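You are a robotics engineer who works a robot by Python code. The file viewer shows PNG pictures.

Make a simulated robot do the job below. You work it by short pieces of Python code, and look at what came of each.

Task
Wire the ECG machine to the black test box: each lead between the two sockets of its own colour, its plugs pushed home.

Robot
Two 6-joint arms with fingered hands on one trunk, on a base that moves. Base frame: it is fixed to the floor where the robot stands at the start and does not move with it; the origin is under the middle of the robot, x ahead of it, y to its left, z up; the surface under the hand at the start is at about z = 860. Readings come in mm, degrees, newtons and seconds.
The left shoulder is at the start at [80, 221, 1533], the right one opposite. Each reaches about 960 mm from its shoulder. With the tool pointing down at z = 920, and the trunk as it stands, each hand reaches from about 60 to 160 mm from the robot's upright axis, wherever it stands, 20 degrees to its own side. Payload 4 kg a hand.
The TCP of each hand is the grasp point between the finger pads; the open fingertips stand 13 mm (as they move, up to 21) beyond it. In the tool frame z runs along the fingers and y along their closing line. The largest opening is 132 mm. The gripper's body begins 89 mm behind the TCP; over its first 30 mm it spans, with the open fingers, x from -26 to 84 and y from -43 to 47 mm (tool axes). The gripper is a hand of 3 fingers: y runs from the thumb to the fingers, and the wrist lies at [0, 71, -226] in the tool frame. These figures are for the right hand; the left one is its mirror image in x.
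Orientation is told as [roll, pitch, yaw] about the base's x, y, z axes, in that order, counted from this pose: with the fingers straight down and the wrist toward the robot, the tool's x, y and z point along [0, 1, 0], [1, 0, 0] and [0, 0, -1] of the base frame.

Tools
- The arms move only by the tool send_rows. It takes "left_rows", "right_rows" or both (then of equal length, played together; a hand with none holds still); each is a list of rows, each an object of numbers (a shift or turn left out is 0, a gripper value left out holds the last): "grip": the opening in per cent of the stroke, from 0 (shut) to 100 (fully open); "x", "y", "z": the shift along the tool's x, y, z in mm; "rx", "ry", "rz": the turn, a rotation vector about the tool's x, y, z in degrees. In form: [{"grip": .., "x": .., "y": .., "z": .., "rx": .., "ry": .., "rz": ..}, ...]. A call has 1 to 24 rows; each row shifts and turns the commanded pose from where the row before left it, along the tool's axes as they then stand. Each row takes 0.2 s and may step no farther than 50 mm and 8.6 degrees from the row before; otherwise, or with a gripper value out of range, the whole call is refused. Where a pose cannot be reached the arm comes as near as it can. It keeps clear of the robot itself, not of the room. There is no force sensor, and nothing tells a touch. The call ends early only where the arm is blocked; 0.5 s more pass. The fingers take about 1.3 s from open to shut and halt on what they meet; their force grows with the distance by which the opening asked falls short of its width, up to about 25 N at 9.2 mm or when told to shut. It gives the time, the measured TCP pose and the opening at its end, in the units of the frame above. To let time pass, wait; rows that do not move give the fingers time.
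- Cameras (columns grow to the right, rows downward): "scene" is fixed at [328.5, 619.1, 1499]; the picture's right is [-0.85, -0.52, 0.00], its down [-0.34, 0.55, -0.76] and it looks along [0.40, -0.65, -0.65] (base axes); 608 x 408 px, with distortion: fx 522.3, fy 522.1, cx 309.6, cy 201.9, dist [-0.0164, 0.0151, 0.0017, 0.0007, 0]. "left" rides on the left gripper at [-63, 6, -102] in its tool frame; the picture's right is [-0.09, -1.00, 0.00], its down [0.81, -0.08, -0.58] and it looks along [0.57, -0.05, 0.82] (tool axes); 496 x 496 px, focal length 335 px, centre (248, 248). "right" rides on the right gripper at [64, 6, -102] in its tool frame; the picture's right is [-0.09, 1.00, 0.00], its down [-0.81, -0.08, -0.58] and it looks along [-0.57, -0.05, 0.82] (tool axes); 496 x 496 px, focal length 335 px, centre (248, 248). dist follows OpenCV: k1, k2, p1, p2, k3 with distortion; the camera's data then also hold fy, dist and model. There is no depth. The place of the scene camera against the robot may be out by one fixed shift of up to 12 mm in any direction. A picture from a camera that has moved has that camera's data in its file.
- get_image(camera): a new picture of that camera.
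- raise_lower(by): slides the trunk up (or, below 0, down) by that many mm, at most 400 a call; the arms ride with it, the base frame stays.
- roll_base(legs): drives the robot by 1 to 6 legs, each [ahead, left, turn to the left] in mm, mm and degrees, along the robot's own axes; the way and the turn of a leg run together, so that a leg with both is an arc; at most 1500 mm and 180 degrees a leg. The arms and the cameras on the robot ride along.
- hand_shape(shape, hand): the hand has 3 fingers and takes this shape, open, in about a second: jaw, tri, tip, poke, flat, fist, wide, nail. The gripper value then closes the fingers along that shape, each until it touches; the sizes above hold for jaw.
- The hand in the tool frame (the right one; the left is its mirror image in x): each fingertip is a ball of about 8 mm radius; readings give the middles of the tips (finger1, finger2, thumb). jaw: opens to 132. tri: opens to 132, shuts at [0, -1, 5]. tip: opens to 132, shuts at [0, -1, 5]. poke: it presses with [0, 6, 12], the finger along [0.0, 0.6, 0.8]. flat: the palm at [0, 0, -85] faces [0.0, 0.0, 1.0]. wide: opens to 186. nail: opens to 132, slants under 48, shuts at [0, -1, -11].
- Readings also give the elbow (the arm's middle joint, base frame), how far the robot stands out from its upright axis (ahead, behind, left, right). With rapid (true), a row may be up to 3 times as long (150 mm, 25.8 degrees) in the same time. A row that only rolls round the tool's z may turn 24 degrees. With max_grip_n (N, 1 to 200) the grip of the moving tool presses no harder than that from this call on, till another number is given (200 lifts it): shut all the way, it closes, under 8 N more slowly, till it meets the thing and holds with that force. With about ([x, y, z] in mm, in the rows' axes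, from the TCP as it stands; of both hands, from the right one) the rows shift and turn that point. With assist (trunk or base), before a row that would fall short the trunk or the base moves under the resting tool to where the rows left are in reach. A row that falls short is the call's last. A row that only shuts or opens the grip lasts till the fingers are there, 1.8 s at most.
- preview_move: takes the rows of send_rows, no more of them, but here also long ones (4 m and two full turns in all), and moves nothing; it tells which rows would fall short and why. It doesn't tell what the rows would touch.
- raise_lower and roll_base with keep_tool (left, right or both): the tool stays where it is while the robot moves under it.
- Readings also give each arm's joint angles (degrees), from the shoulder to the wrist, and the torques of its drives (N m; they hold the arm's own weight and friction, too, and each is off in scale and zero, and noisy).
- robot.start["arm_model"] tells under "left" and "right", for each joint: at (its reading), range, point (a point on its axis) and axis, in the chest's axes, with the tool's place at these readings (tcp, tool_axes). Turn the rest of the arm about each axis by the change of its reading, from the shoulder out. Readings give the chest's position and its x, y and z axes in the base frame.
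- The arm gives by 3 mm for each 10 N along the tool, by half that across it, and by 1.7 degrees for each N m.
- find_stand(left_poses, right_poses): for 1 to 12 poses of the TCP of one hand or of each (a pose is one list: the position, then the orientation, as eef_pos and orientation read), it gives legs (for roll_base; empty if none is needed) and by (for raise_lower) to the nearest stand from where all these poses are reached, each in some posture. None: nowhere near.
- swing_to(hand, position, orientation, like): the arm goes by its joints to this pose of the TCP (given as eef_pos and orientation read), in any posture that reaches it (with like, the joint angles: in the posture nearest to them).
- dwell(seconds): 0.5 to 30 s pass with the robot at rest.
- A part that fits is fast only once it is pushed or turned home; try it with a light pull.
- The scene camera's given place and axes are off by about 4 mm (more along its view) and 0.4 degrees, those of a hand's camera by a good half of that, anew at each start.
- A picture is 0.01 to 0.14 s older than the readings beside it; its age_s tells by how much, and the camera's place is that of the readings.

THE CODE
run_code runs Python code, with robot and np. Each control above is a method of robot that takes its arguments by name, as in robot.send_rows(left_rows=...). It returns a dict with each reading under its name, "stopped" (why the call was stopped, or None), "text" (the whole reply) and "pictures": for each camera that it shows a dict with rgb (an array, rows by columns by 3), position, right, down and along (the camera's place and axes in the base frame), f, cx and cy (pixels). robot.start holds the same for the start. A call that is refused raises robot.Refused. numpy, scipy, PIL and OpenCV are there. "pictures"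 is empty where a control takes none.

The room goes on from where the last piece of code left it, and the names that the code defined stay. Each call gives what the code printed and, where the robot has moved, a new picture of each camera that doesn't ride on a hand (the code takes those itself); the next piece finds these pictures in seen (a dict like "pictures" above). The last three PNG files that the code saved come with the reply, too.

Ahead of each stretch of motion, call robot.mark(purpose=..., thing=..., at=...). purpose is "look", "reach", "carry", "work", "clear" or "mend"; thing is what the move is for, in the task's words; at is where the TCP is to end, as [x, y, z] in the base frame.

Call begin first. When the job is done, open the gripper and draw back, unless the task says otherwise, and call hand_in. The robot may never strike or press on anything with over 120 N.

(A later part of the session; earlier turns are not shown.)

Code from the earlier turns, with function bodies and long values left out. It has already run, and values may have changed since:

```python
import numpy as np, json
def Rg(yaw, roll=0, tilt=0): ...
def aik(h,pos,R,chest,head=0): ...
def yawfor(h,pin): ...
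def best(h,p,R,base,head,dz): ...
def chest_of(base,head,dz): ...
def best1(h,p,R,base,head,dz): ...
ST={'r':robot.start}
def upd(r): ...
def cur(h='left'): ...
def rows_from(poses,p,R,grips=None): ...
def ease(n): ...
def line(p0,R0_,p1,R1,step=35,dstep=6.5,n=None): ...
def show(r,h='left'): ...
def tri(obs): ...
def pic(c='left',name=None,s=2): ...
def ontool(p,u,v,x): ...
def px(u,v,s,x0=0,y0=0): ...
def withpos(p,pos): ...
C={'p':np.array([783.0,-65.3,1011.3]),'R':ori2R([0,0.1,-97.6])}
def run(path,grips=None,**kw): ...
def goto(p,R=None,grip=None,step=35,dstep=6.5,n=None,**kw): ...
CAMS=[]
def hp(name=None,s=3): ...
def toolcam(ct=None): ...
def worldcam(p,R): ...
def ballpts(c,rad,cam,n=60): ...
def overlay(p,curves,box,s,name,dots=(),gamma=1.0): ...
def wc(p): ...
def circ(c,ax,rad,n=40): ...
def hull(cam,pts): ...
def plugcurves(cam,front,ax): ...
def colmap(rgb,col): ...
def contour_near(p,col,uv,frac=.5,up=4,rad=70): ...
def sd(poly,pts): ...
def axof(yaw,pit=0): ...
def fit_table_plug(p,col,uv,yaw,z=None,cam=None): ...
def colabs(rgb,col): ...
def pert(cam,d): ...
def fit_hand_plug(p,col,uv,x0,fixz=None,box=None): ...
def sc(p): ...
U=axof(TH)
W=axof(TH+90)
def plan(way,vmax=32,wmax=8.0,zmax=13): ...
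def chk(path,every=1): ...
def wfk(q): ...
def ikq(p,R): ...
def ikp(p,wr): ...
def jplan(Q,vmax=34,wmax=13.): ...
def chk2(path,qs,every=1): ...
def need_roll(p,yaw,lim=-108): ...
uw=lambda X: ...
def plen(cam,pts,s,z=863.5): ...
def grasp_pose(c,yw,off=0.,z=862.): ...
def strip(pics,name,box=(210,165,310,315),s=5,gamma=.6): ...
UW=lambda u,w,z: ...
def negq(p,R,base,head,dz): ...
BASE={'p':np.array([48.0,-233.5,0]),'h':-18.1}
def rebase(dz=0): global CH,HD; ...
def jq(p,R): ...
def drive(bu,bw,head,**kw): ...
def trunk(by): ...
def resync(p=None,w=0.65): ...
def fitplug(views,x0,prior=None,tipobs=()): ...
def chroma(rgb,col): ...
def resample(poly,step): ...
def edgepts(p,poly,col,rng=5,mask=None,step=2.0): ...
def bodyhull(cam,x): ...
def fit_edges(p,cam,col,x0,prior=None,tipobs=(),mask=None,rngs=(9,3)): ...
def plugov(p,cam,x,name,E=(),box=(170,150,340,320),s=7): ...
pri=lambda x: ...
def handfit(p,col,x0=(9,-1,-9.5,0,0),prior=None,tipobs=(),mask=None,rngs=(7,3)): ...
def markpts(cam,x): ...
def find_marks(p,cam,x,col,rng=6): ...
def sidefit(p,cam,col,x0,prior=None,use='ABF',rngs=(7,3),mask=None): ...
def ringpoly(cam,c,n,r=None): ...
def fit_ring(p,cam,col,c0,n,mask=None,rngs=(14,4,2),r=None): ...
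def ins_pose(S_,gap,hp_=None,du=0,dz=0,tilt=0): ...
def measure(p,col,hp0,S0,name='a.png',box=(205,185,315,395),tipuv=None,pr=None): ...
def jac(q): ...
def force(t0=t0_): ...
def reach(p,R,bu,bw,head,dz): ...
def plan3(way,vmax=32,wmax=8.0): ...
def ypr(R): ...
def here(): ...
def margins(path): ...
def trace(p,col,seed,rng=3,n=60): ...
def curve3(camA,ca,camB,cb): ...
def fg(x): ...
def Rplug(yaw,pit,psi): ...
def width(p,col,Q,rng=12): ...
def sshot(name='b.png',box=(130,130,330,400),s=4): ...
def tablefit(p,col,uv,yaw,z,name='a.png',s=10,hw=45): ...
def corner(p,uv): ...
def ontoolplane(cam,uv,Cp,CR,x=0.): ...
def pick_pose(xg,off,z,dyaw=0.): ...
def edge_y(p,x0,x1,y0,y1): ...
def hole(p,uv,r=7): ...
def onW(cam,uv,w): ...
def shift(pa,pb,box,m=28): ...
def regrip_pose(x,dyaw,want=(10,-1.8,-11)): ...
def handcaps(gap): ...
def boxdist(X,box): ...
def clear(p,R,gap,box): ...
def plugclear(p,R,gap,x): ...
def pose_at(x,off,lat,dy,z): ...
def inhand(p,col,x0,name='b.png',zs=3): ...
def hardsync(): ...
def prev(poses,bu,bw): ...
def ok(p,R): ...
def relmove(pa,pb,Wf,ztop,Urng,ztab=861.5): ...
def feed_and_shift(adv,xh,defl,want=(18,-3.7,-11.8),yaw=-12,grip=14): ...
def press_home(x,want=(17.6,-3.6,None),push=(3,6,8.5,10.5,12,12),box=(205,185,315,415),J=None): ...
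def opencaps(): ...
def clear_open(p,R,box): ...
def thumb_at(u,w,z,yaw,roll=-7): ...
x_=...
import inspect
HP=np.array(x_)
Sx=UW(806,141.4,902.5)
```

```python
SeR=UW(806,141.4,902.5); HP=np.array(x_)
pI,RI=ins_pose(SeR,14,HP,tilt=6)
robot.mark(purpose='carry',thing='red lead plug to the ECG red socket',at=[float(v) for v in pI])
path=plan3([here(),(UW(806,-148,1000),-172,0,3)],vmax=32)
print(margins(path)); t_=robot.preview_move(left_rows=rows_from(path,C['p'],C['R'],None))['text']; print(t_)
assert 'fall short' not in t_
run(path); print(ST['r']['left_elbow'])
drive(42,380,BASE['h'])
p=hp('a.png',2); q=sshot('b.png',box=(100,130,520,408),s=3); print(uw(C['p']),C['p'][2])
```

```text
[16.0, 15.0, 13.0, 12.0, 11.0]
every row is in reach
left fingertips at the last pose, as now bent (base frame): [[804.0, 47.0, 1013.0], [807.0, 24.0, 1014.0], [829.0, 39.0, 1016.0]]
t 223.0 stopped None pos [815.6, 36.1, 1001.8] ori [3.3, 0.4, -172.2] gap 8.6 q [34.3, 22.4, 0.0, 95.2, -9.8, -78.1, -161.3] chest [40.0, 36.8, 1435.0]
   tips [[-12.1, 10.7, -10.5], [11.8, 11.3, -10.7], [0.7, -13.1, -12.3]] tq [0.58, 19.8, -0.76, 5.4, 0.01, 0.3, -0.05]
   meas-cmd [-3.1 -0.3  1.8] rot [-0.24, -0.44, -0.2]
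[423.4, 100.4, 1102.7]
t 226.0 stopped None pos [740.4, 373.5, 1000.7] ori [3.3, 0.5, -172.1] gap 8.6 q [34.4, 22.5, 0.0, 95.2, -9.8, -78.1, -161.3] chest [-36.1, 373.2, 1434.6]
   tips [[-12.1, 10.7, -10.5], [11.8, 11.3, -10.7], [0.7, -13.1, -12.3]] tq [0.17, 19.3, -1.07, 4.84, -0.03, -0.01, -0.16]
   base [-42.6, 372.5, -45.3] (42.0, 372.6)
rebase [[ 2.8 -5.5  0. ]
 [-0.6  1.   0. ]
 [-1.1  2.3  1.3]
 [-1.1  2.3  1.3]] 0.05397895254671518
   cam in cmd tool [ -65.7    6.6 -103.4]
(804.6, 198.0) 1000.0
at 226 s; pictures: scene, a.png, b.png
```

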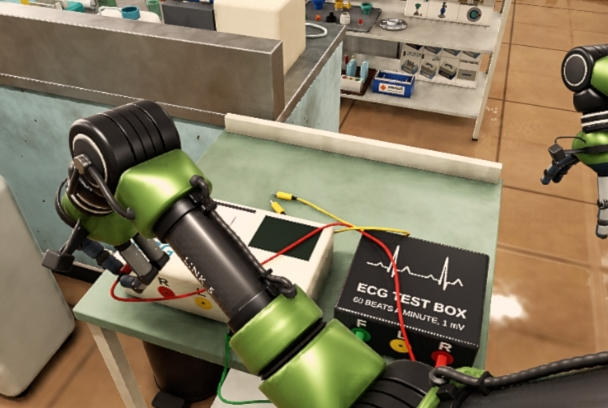

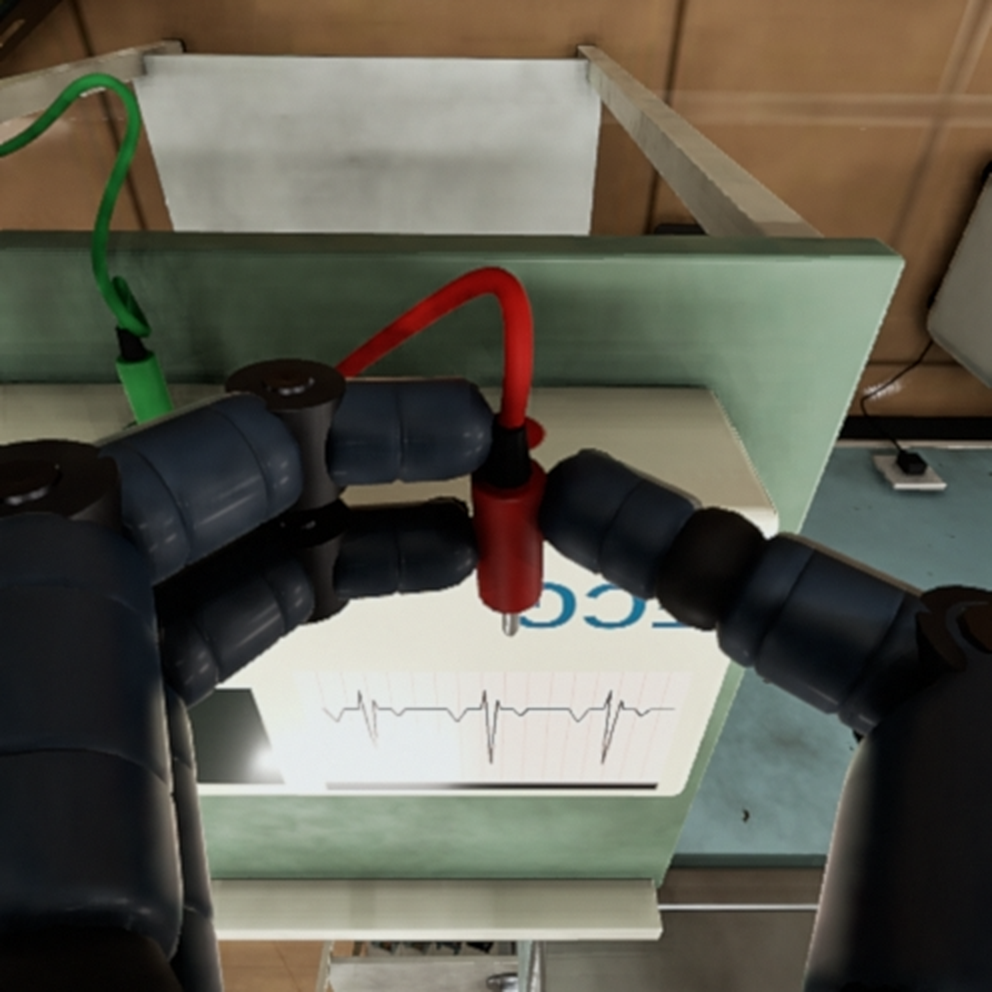

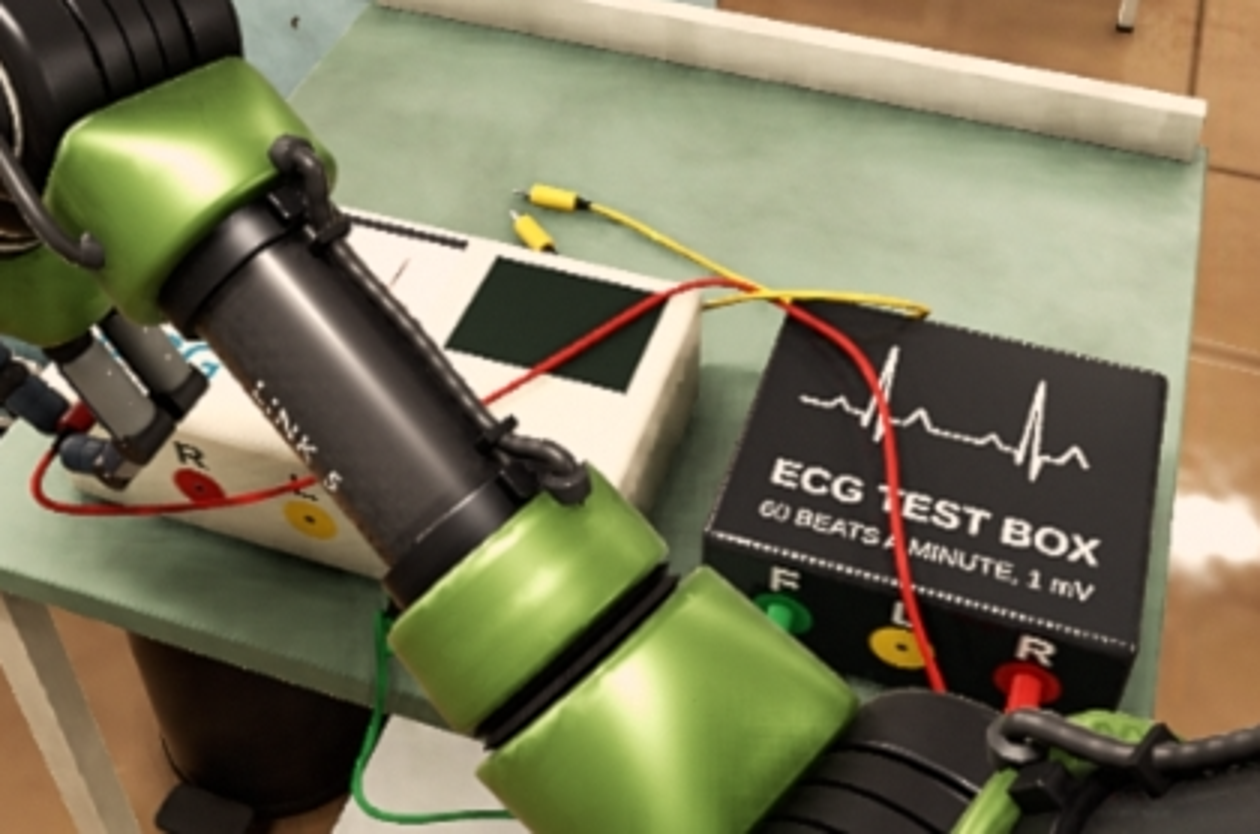

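```python
HP=inhand(p,'r',x_,name=None)
pI,RI=ins_pose(SeR,14,HP,tilt=6)
path=plan3([here(),(pI+[0,0,50]+W*3,*ypr(RI)),(pI,*ypr(RI))],vmax=32)
print(margins(path)); t_=robot.preview_move(left_rows=rows_from(path,C['p'],C['R'],None))['text']; print(t_)
assert 'fall short' not in t_
run(path)
p=hp('b.png',2); x,Sm,d=measure(p,'r',HP,SeR)
```

```text
in hand [ 8.9 -1.8 -9.7 -6.9  5.5] [ 0. -0.]
[11.0, 10.0, 11.0, 12.0, 12.0]
every row is in reach
left fingertips at the last pose, as now bent (base frame): [[731.0, 380.0, 903.0], [733.0, 356.0, 906.0], [756.0, 371.0, 907.0]]
t 227.5 stopped None pos [743.2, 368.0, 892.9] ori [6.3, 0.4, -174.3] gap 8.7 q [35.3, 18.8, 0.0, 81.9, -6.2, -60.2, -160.9] chest [-35.3, 372.9, 1435.8]
   tips [[-12.1, 10.7, -10.5], [11.8, 11.3, -10.7], [0.7, -13.1, -12.3]] tq [0.61, 18.55, -0.94, 5.29, -0.06, 0.16, 0.0]
   meas-cmd [1.4 1.  1.2] rot [-0.26, -0.43, -0.32]
   cam in cmd tool [ -66.     6.  -101.7]
Traceback (most recent call last):
  File "code72", line 7, in measure
    c,e,E2=fit_ring(p,tc,col,CR.T@(S0-Cp),n,mask=lambda q:cv2.pointPolygonTest(hl,(float(q[0]),float(q[1])),True)<-3,rngs=(9,3,2))
           ~~~~~~~~^^^^^^^^^^^^^^^^^^^^^^^^^^^^^^^^^^^^^^^^^^^^^^^^^^^^^^^^^^^^^^^^^^^^^^^^^^^^^^^^^^^^^^^^^^^^^^^^^^^^^^^^^^^^^^^
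  File "code70", line 12, in fit_ring
    E=edgepts(p,ringpoly(cam,c,n,r),col,rng,mask,step=2.); rs=np.array([ray(cam,*e)[1] for e in E]); o=cam['position']
                ~~~~~~~~^^^^^^^^^^^
  File "code70", line 8, in ringpoly
    def ringpoly(cam,c,n,r=None): return proj(cam,circ(np.array(c,float),n,r or RR,48))
                                                  ~~~~^^^^^^^^^^^^^^^^^^^^^^^^^^^^^^^^
  File "code22", line 13, in circ
    return c+rad*(np.outer(np.cos(t),a)+np.outer(np.sin(t),b))
             ~~~^^~~~~~~~~~~~~~~~~~~~~~~~~~~~~~~~~~~~~~~~~~~~~
ValueError: operands could not be broadcast together with shapes (3,3) (48,3)
at 227 s; pictures: scene, b.png
```

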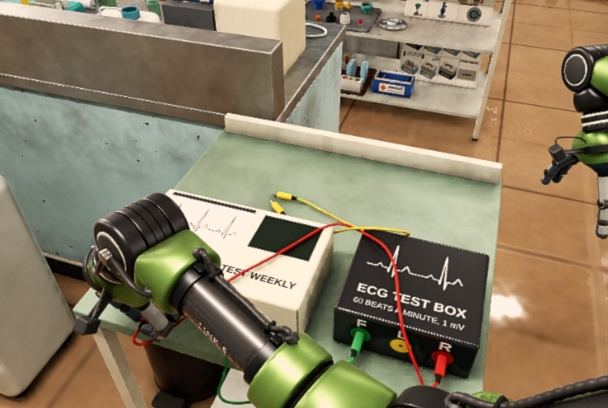

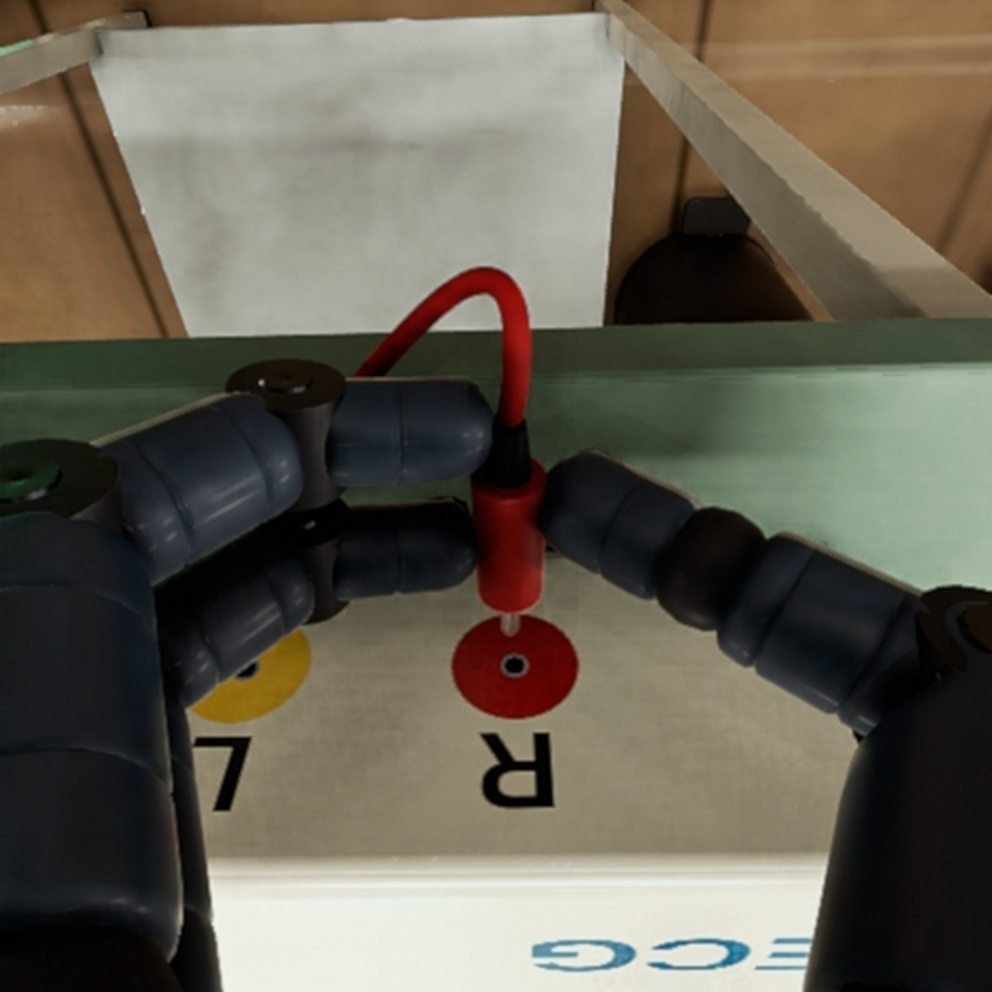

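```python
RR=13.55
x,Sm,d=measure(p,'r',HP,SeR)
```

```text
plug [ 9.  -1.8 -9.6 -6.8  4.9] [ 0. -0.] ring [50.2 -7.4 -2.3] 0.16 78 world (806.5, 141.2) 899.2 
 hole-tip: dU 0.6 dW -14.1 dz -3.5
at 227 s; pictures: a.png
```

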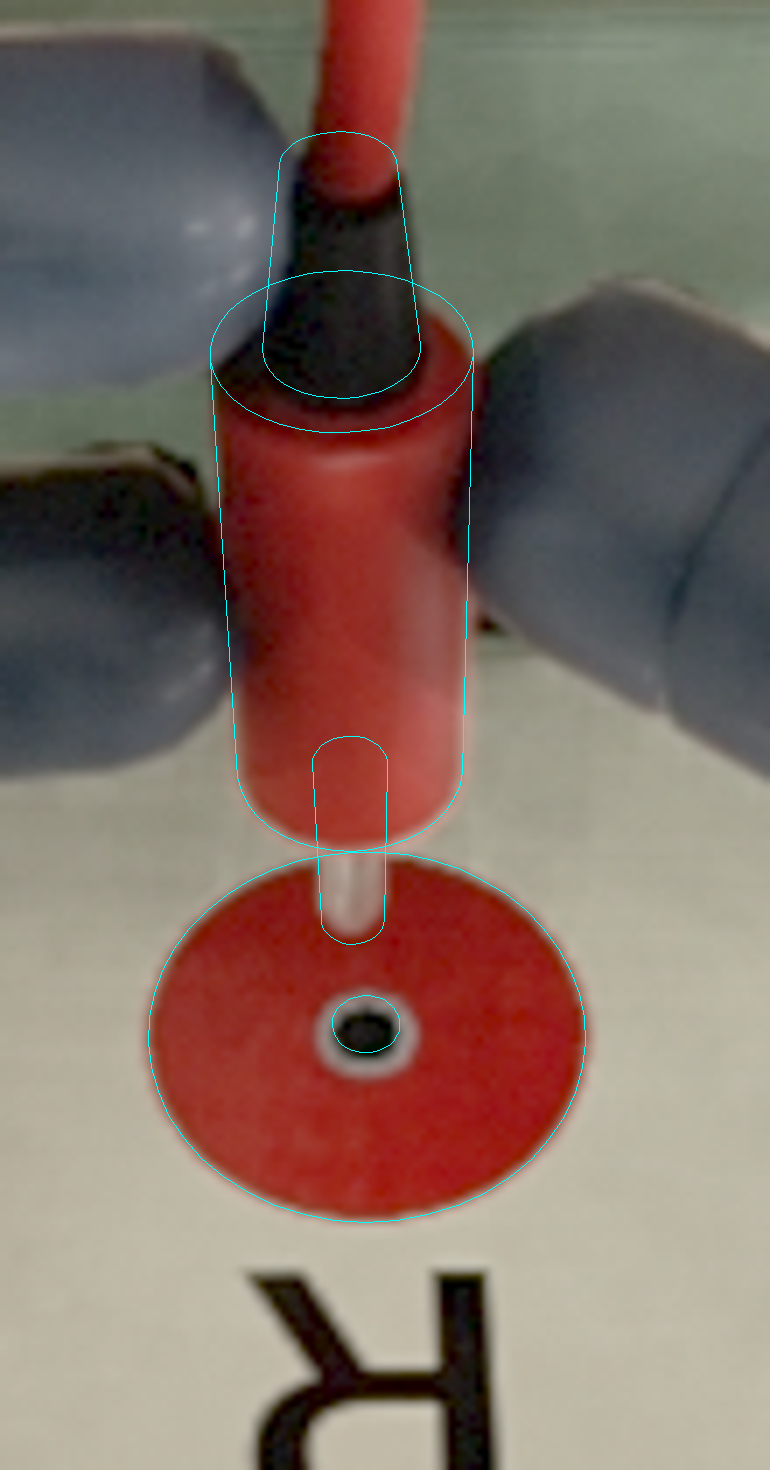

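```python
HP=x.copy()
robot.mark(purpose='work',thing='red lead plug into the ECG red socket',at=[float(v) for v in C['p']-W*28+[0,0,-2.5]])
pa=p
goto(C['p']-W*10.5+U*0.6+[0,0,-2.5],n=3)
p=hp('b.png',2); x,Sm,d=measure(p,'r',HP,Sm)
relmove(pa,p,141.4,944.3,(610,880))
```

```text
t 228.4 stopped None pos [746.9, 357.9, 890.0] ori [6.3, 0.5, -174.2] gap 8.7 q [34.3, 19.6, 0.0, 80.3, -7.0, -59.4, -159.6] chest [-35.3, 372.9, 1435.8]
   tips [[-12.1, 10.7, -10.5], [11.8, 11.3, -10.7], [0.7, -13.1, -12.3]] tq [-0.2, 19.83, -0.24, 4.88, -0.03, 0.25, -0.19]
   meas-cmd [2.2 1.  0.8] rot [-0.25, -0.53, -0.22]
   cam in cmd tool [ -64.5    5.5 -102.8]
plug [ 9.6 -1.8 -9.1 -6.4  3.9] [ 0. -0.] ring [41.6 -5.3 -6.6] 0.16 79 world (806.1, 139.9) 900.1 
 hole-tip: dU -0.1 dW -4.3 dz -0.1
cmd (0.6, -10.5) -2.5 real (1.0, -8.8) -3.2 rot [-0.11, -0.03, -0.07] n 58 res 0.16
at 228 s; pictures: scene, b.png, a.png
```

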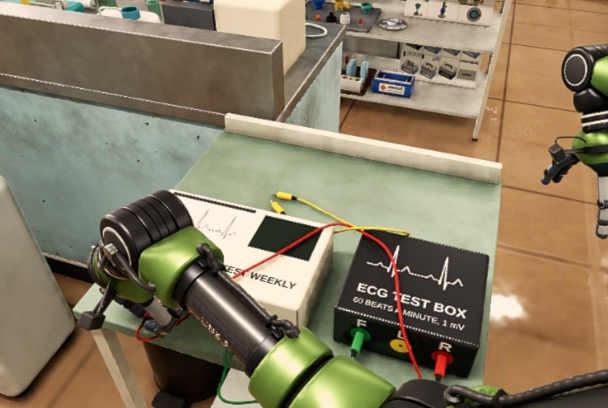

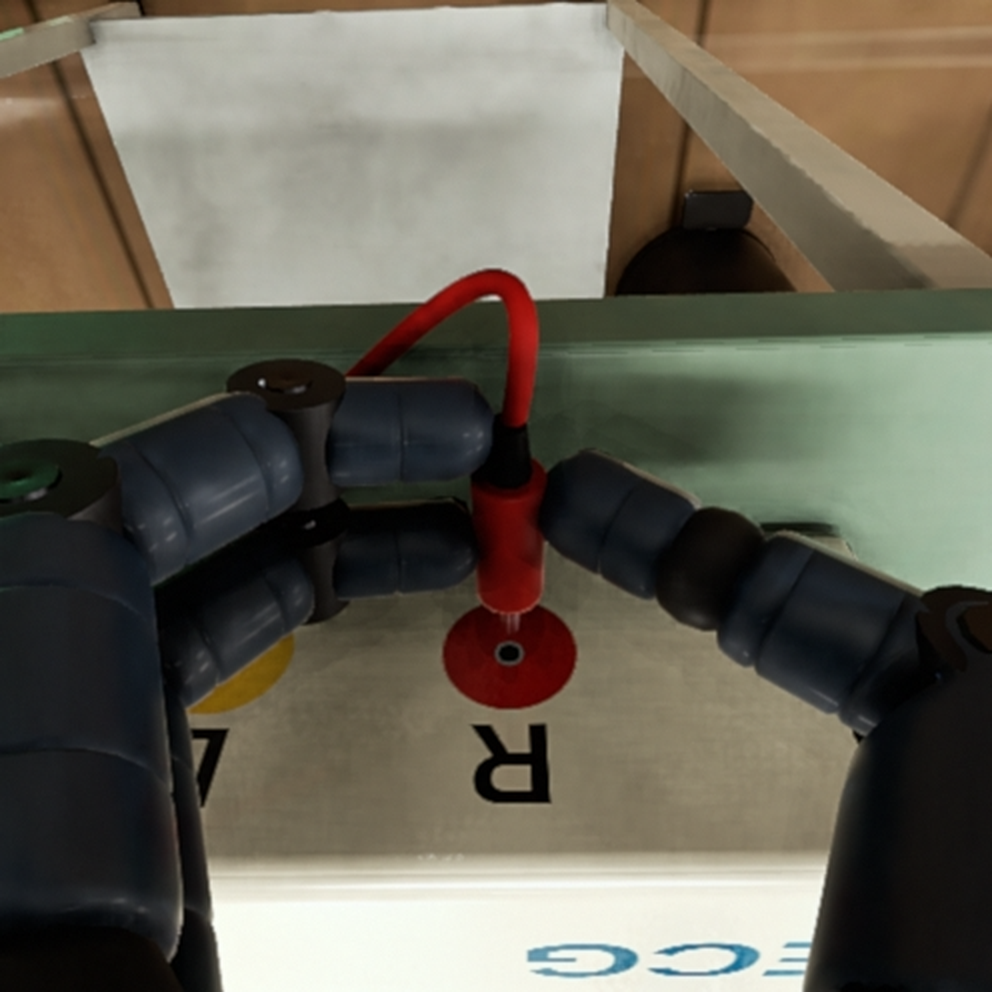

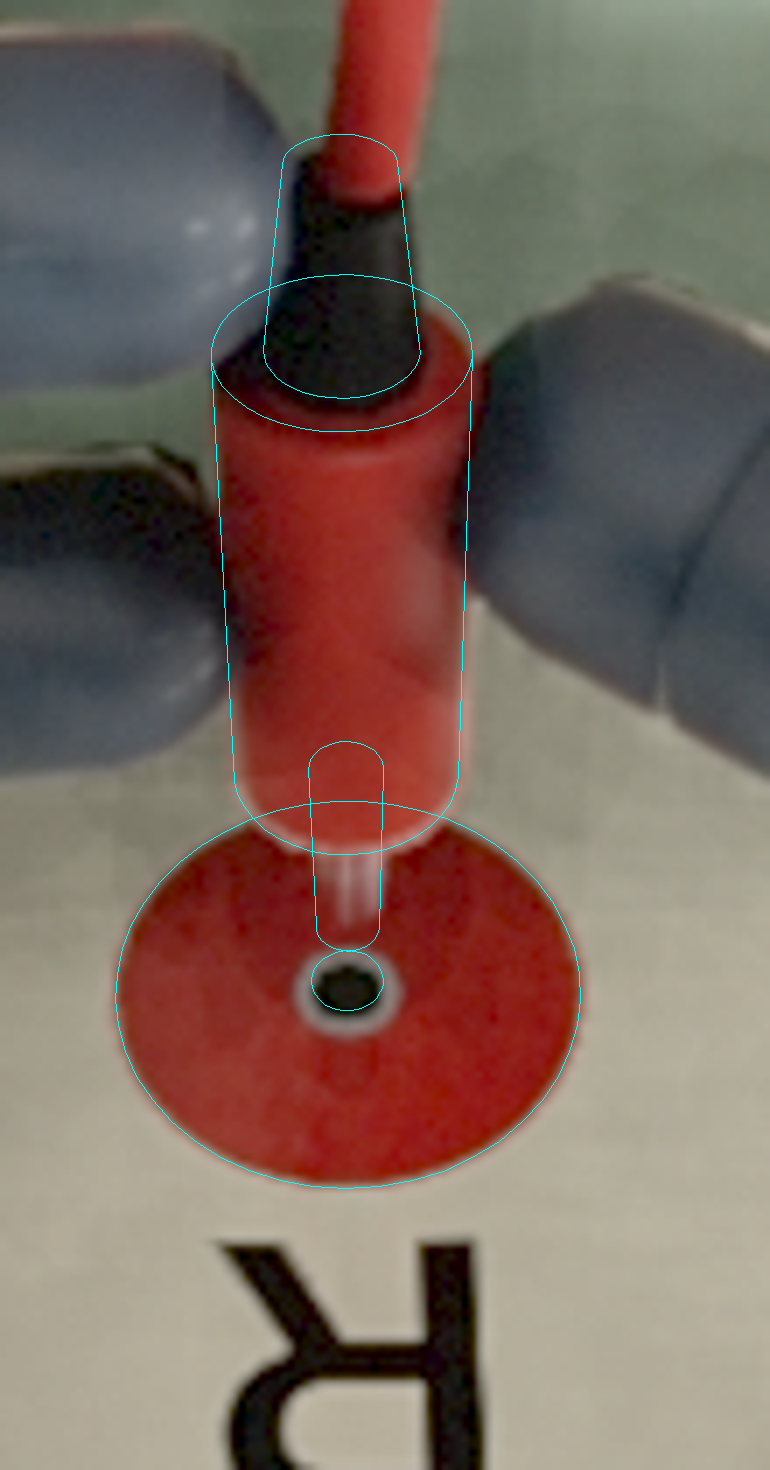

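```python
pa=p; J0=np.array(ST['r']['left_joint torques'])
goto(C['p']-W*8.5-U*0.4+[0,0,1.1],n=3)
p=hp('b.png',2); force(J0)
relmove(pa,p,141.4,944.3,(610,880))
strip([pa,p],'a.png',box=(205,185,315,375),s=6,gamma=.5)
```

```text
t 229.4 stopped None pos [748.9, 348.8, 893.5] ori [6.3, 0.3, -174.2] gap 8.7 q [33.4, 20.1, 0.0, 79.8, -7.7, -59.6, -158.6] chest [-35.3, 373.0, 1435.7]
   tips [[-12.1, 10.7, -10.5], [11.8, 11.3, -10.7], [0.7, -13.1, -12.3]] tq [-0.04, 20.05, -0.63, 4.9, 0.02, 0.31, -0.03]
   meas-cmd [2.7 0.3 3.2] rot [-0.27, -0.33, -0.22]
   cam in cmd tool [ -66.4    5.6 -103.7]
   F(U,W,z) 0.6 -0.1 -0.2
cmd (-0.4, -8.5) 1.1 real (-0.5, -8.5) 1.5 rot [0.13, 0.04, 0.02] n 54 res 0.42
at 229 s; pictures: scene, b.png, a.png
```

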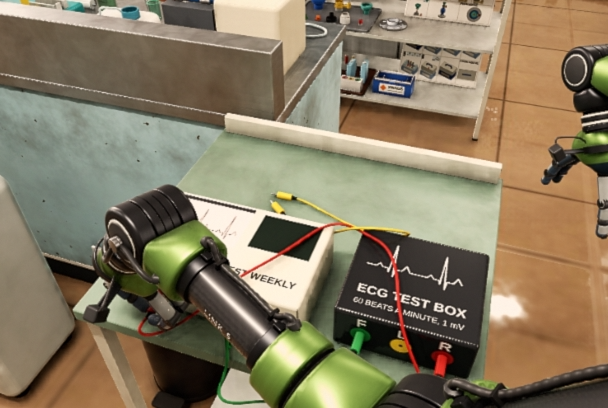

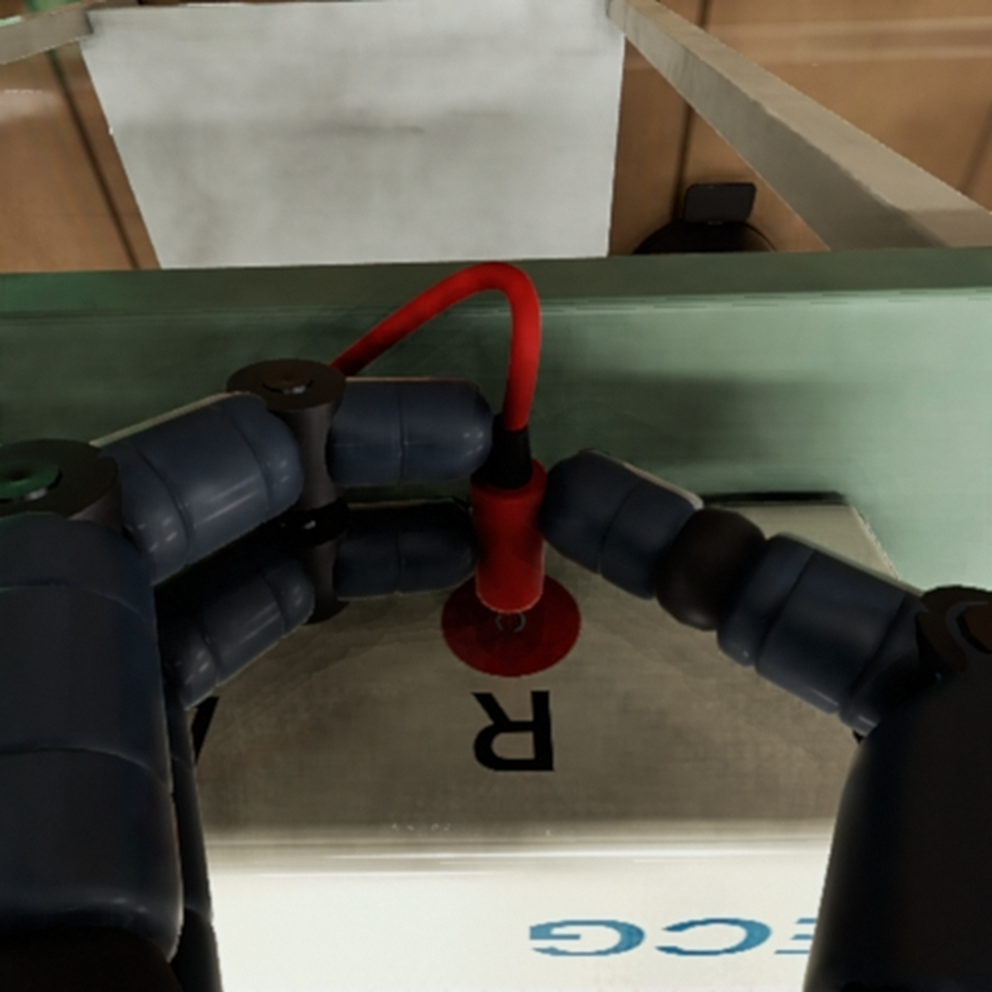

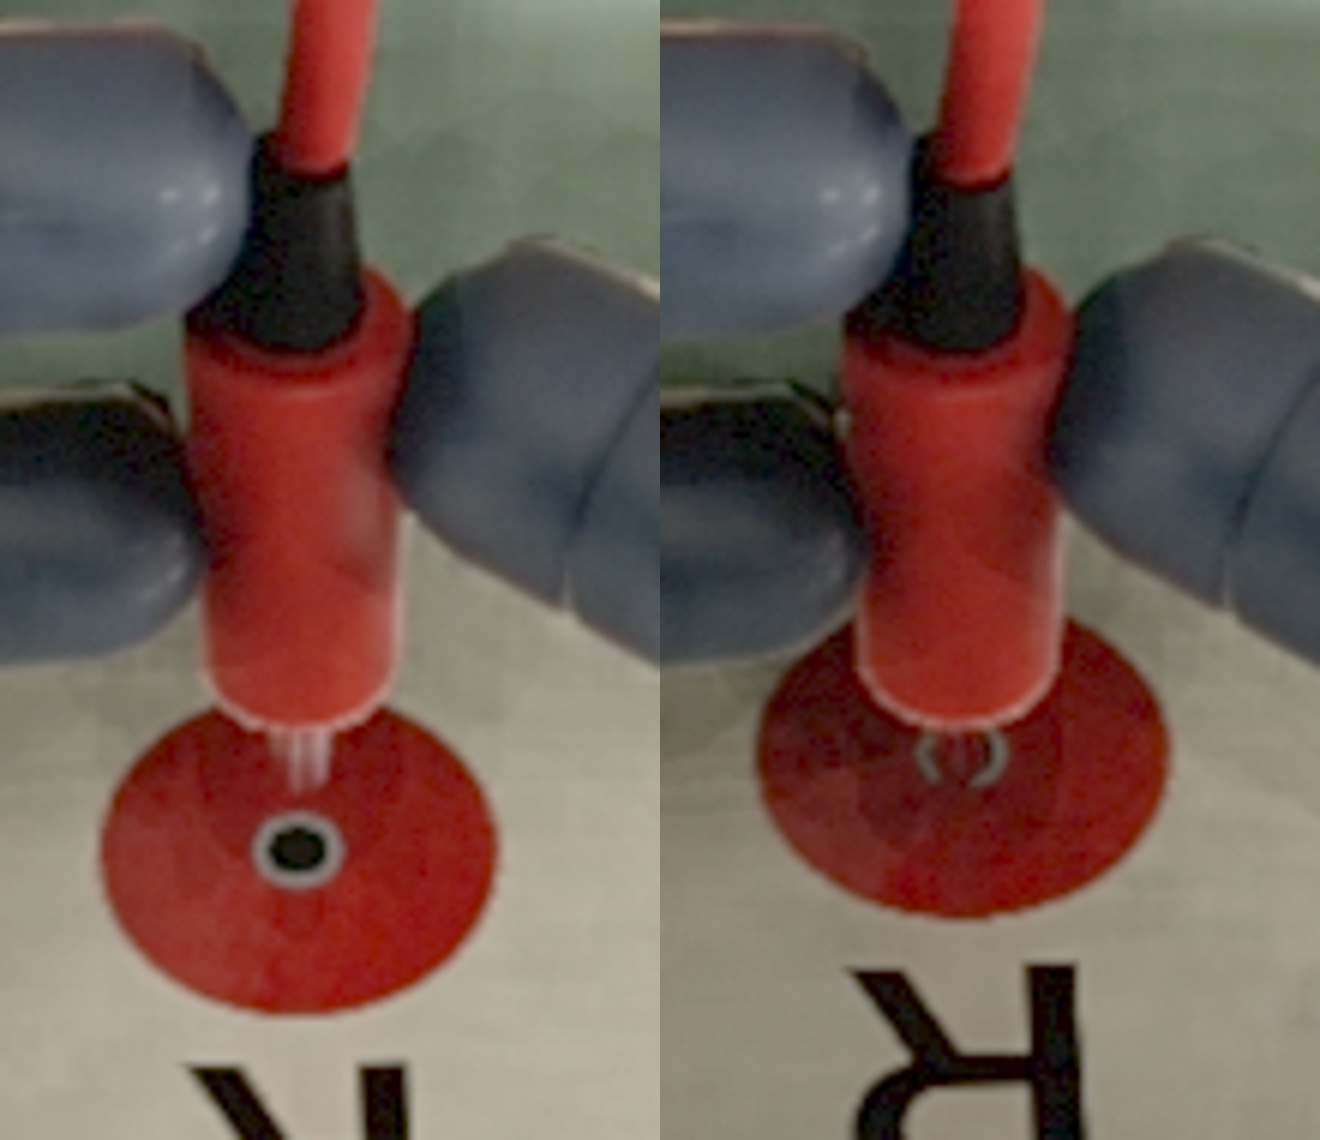

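```python
for i,c in enumerate(CAMS):
    P_=c['C'][0]; u,w=uw(P_)
    if w>120 and P_[2]<920: print(i,round(u,1),round(w,1),round(P_[2],1),np.round(ypr(c['C'][1]),1))
```

```text
31 683.7 189.4 885.3 [-173.5    0.     0. ]
32 683.8 179.8 888.3 [-173.1   -0.    -4. ]
33 683.8 179.8 888.3 [-173.1   -0.    -4. ]
34 683.8 171.8 889.1 [-173.1   -0.    -4. ]
35 683.8 161.8 889.1 [-173.1   -0.    -4. ]
36 683.8 170.8 890.3 [-173.1   -0.    -4. ]
37 684.5 171.2 890.3 [-173.1   -0.    -4. ]
38 684.5 162.7 890.3 [-173.1   -0.    -4. ]
39 684.5 157.7 890.3 [-173.1   -0.    -4. ]
40 684.5 167.2 890.3 [-173.1   -0.    -4. ]
41 684.5 170.2 890.3 [-173.1   -0.    -4. ]
55 516.6 170.9 890.2 [-168.6    0.    -2. ]
56 519.3 160.6 894.4 [-170.7   -0.    -1. ]
57 519.2 153.1 894.6 [-170.7   -0.    -1. ]
58 519.2 153.1 894.6 [-170.7   -0.    -1. ]
59 519.2 153.1 894.6 [-170.7   -0.    -1. ]
60 519.2 153.1 894.6 [-170.7   -0.    -1. ]
61 519.2 153.1 894.6 [-170.7   -0.    -1. ]
62 519.9 149.1 893.1 [-170.7   -0.    -1. ]
63 519.9 144.1 893.1 [-170.7   -0.    -1. ]
64 519.9 152.1 892.4 [-170.7   -0.    -1. ]
65 520.0 153.2 892.2 [-173.7    0.    -1. ]
66 520.0 138.2 892.2 [-173.7    0.    -1. ]
67 521.0 160.7 890.4 [-179.    0.    0.]
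68 522.2 162.2 890.4 [-179.    0.    0.]
69 522.2 150.2 890.4 [-179.    0.    0.]
70 522.2 158.7 890.4 [-179.    0.    0.]
78 408.1 171.7 892.6 [-173.9    0.     0. ]
79 409.2 161.7 893.1 [-173.2    0.    -2. ]
80 409.2 153.7 892.1 [-173.2    0.    -2. ]
81 410.4 149.2 892.1 [-173.2    0.    -2. ]
82 411.3 158.2 889.3 [-179.    0.    0.]
83 411.8 160.5 889.3 [-179.    0.    0.]
84 411.8 148.5 889.3 [-179.    0.    0.]
85 411.8 144.5 889.8 [-179.    0.    0.]
86 411.8 156.0 889.8 [-179.    0.    0.]
97 805.1 191.4 891.7 [-174.   -0.    6.]
98 805.7 180.9 889.2 [-174.   -0.    6.]
99 805.3 172.4 890.3 [-174.   -0.    6.]
at 229 s; pictures: none, as the robot has not moved
```

```python
strip([CAMS[i] for i in (79,80,81,99)],'a.png',box=(230,270,285,345),s=8,gamma=.5)
strip([CAMS[i] for i in (36,37,38,39)],'b.png',box=(230,270,285,345),s=8,gamma=.5)
strip([CAMS[i] for i in (56,57,62,63)],'c.png',box=(230,270,285,345),s=8,gamma=.5)
x,Sm2,d=measure(CAMS[99],'r',HP,Sm,name=None) if False else (None,None,None)
```

```text
at 229 s; pictures: a.png, b.png, c.png
```

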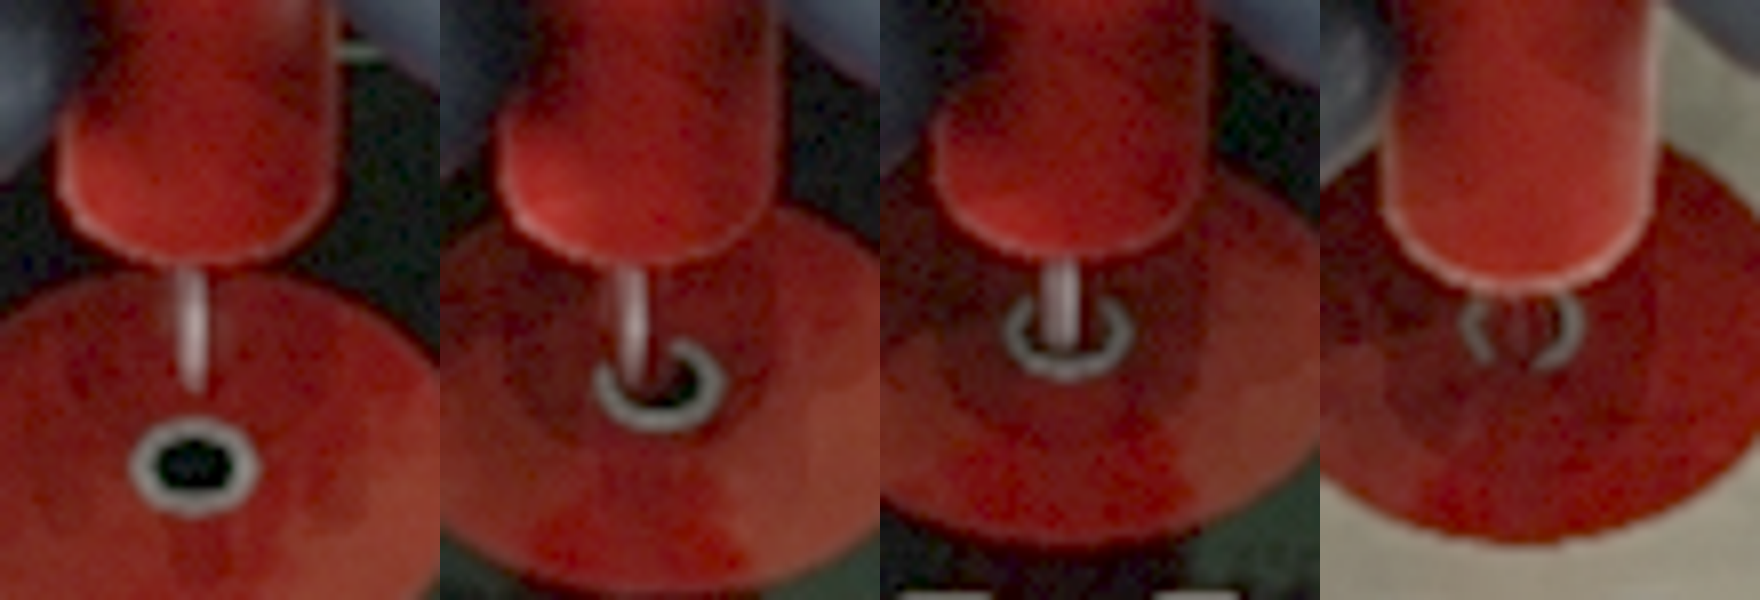

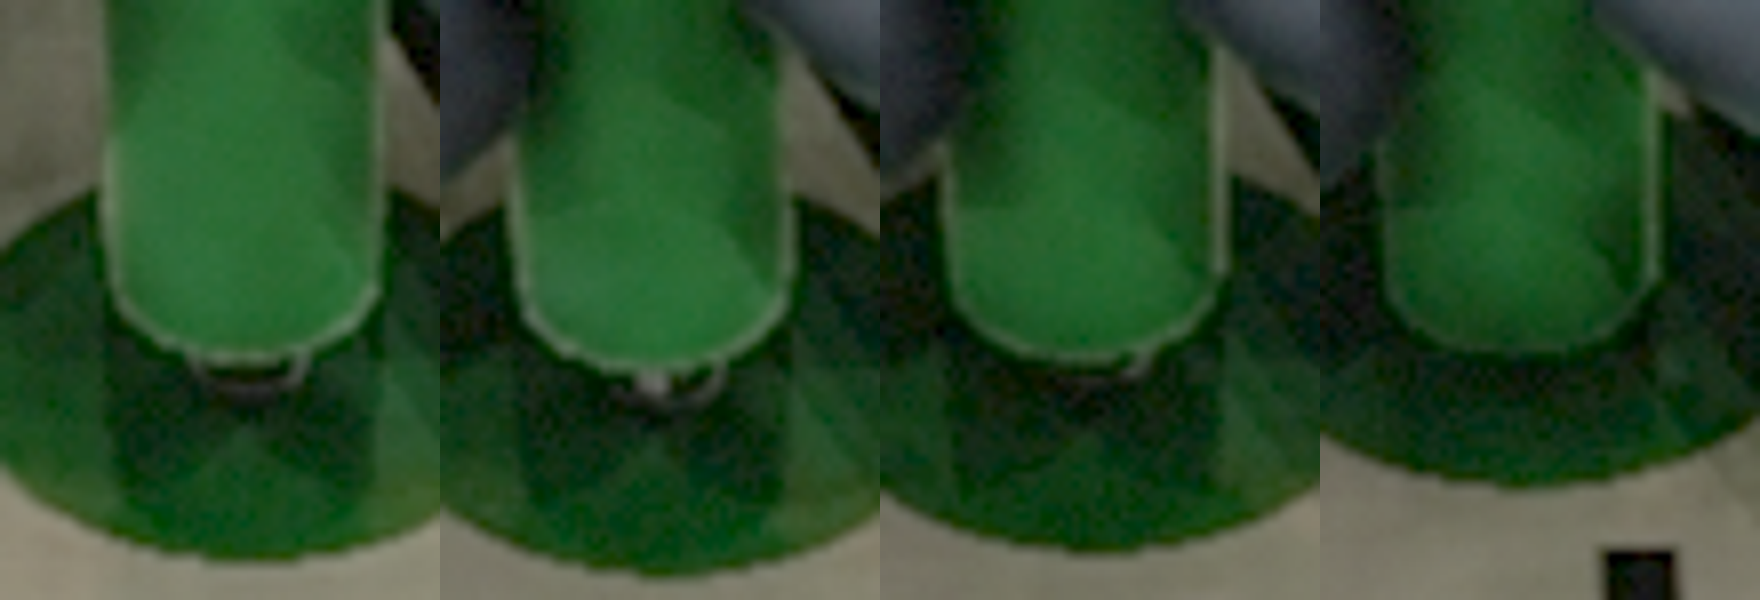

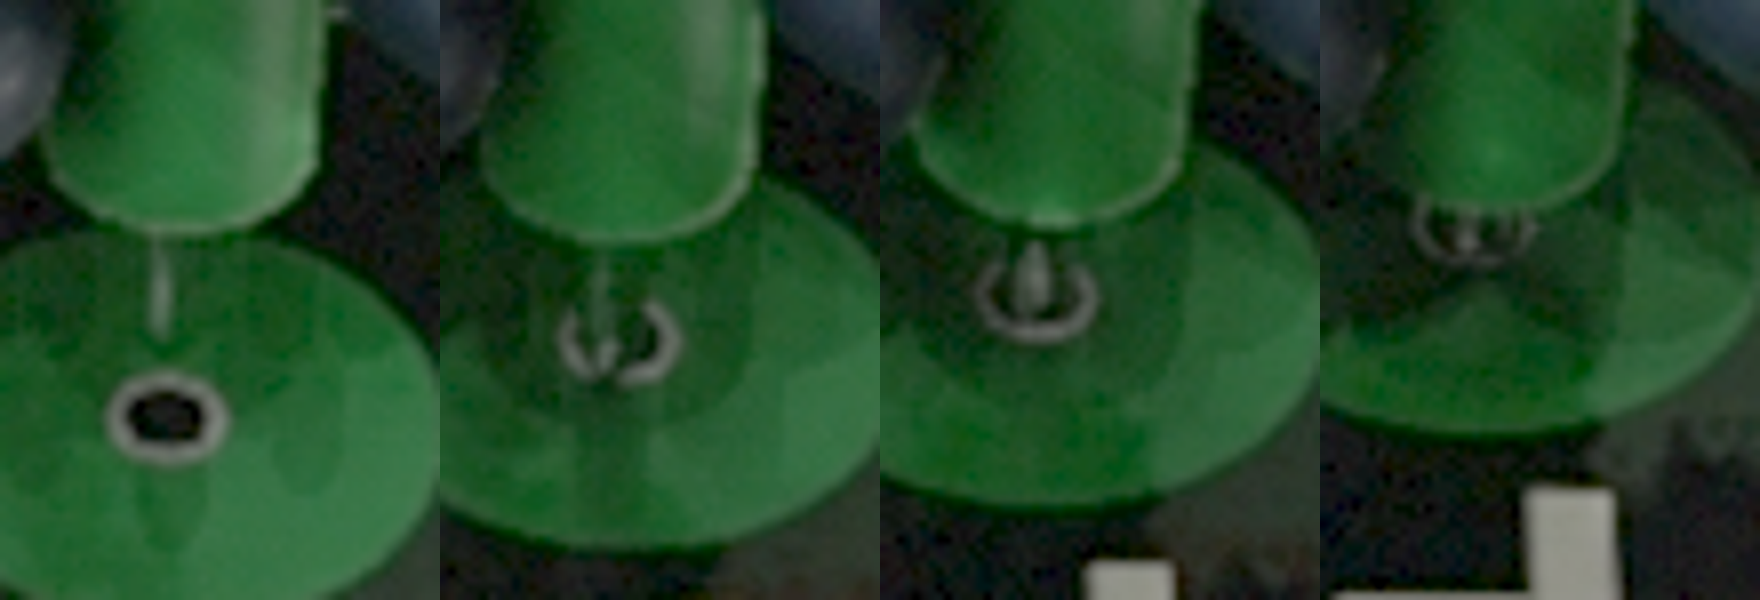

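```python
pa=p; p0=C['p'].copy(); R_=C['R']
run([(p0+[0,0,-1.8],R_),(p0+[0,0,-1.9]-W*1.5+U*.1,R_),(p0+[0,0,-1.9]-W*4+U*.2,R_)])
p=hp('b.png',2); force(J0)
relmove(pa,p,141.4,944.3,(610,880))
strip([pa,p],'a.png',box=(205,185,315,375),s=6,gamma=.5)
```

```text
t 230.2 stopped None pos [748.1, 347.4, 890.7] ori [6.4, 0.4, -174.2] gap 8.7 q [33.0, 20.3, 0.0, 79.3, -8.0, -59.3, -158.0] chest [-35.3, 373.3, 1435.8]
   tips [[-12.1, 10.7, -10.5], [11.8, 11.3, -10.7], [0.7, -13.1, -12.3]] tq [-2.4, 20.61, 0.02, 4.67, 0.4, 0.2, 0.08]
   meas-cmd [0.8 2.7 2.3] rot [-0.36, -0.44, -0.22]
   cam in cmd tool [ -66.     5.  -104.5]
   F(U,W,z) -0.1 -3.8 -0.5
cmd (0.2, -4.0) -1.9 real (0.1, -2.9) -2.1 rot [-0.0, -0.04, 0.02] n 39 res 0.08
at 230 s; pictures: scene, b.png, a.png
```

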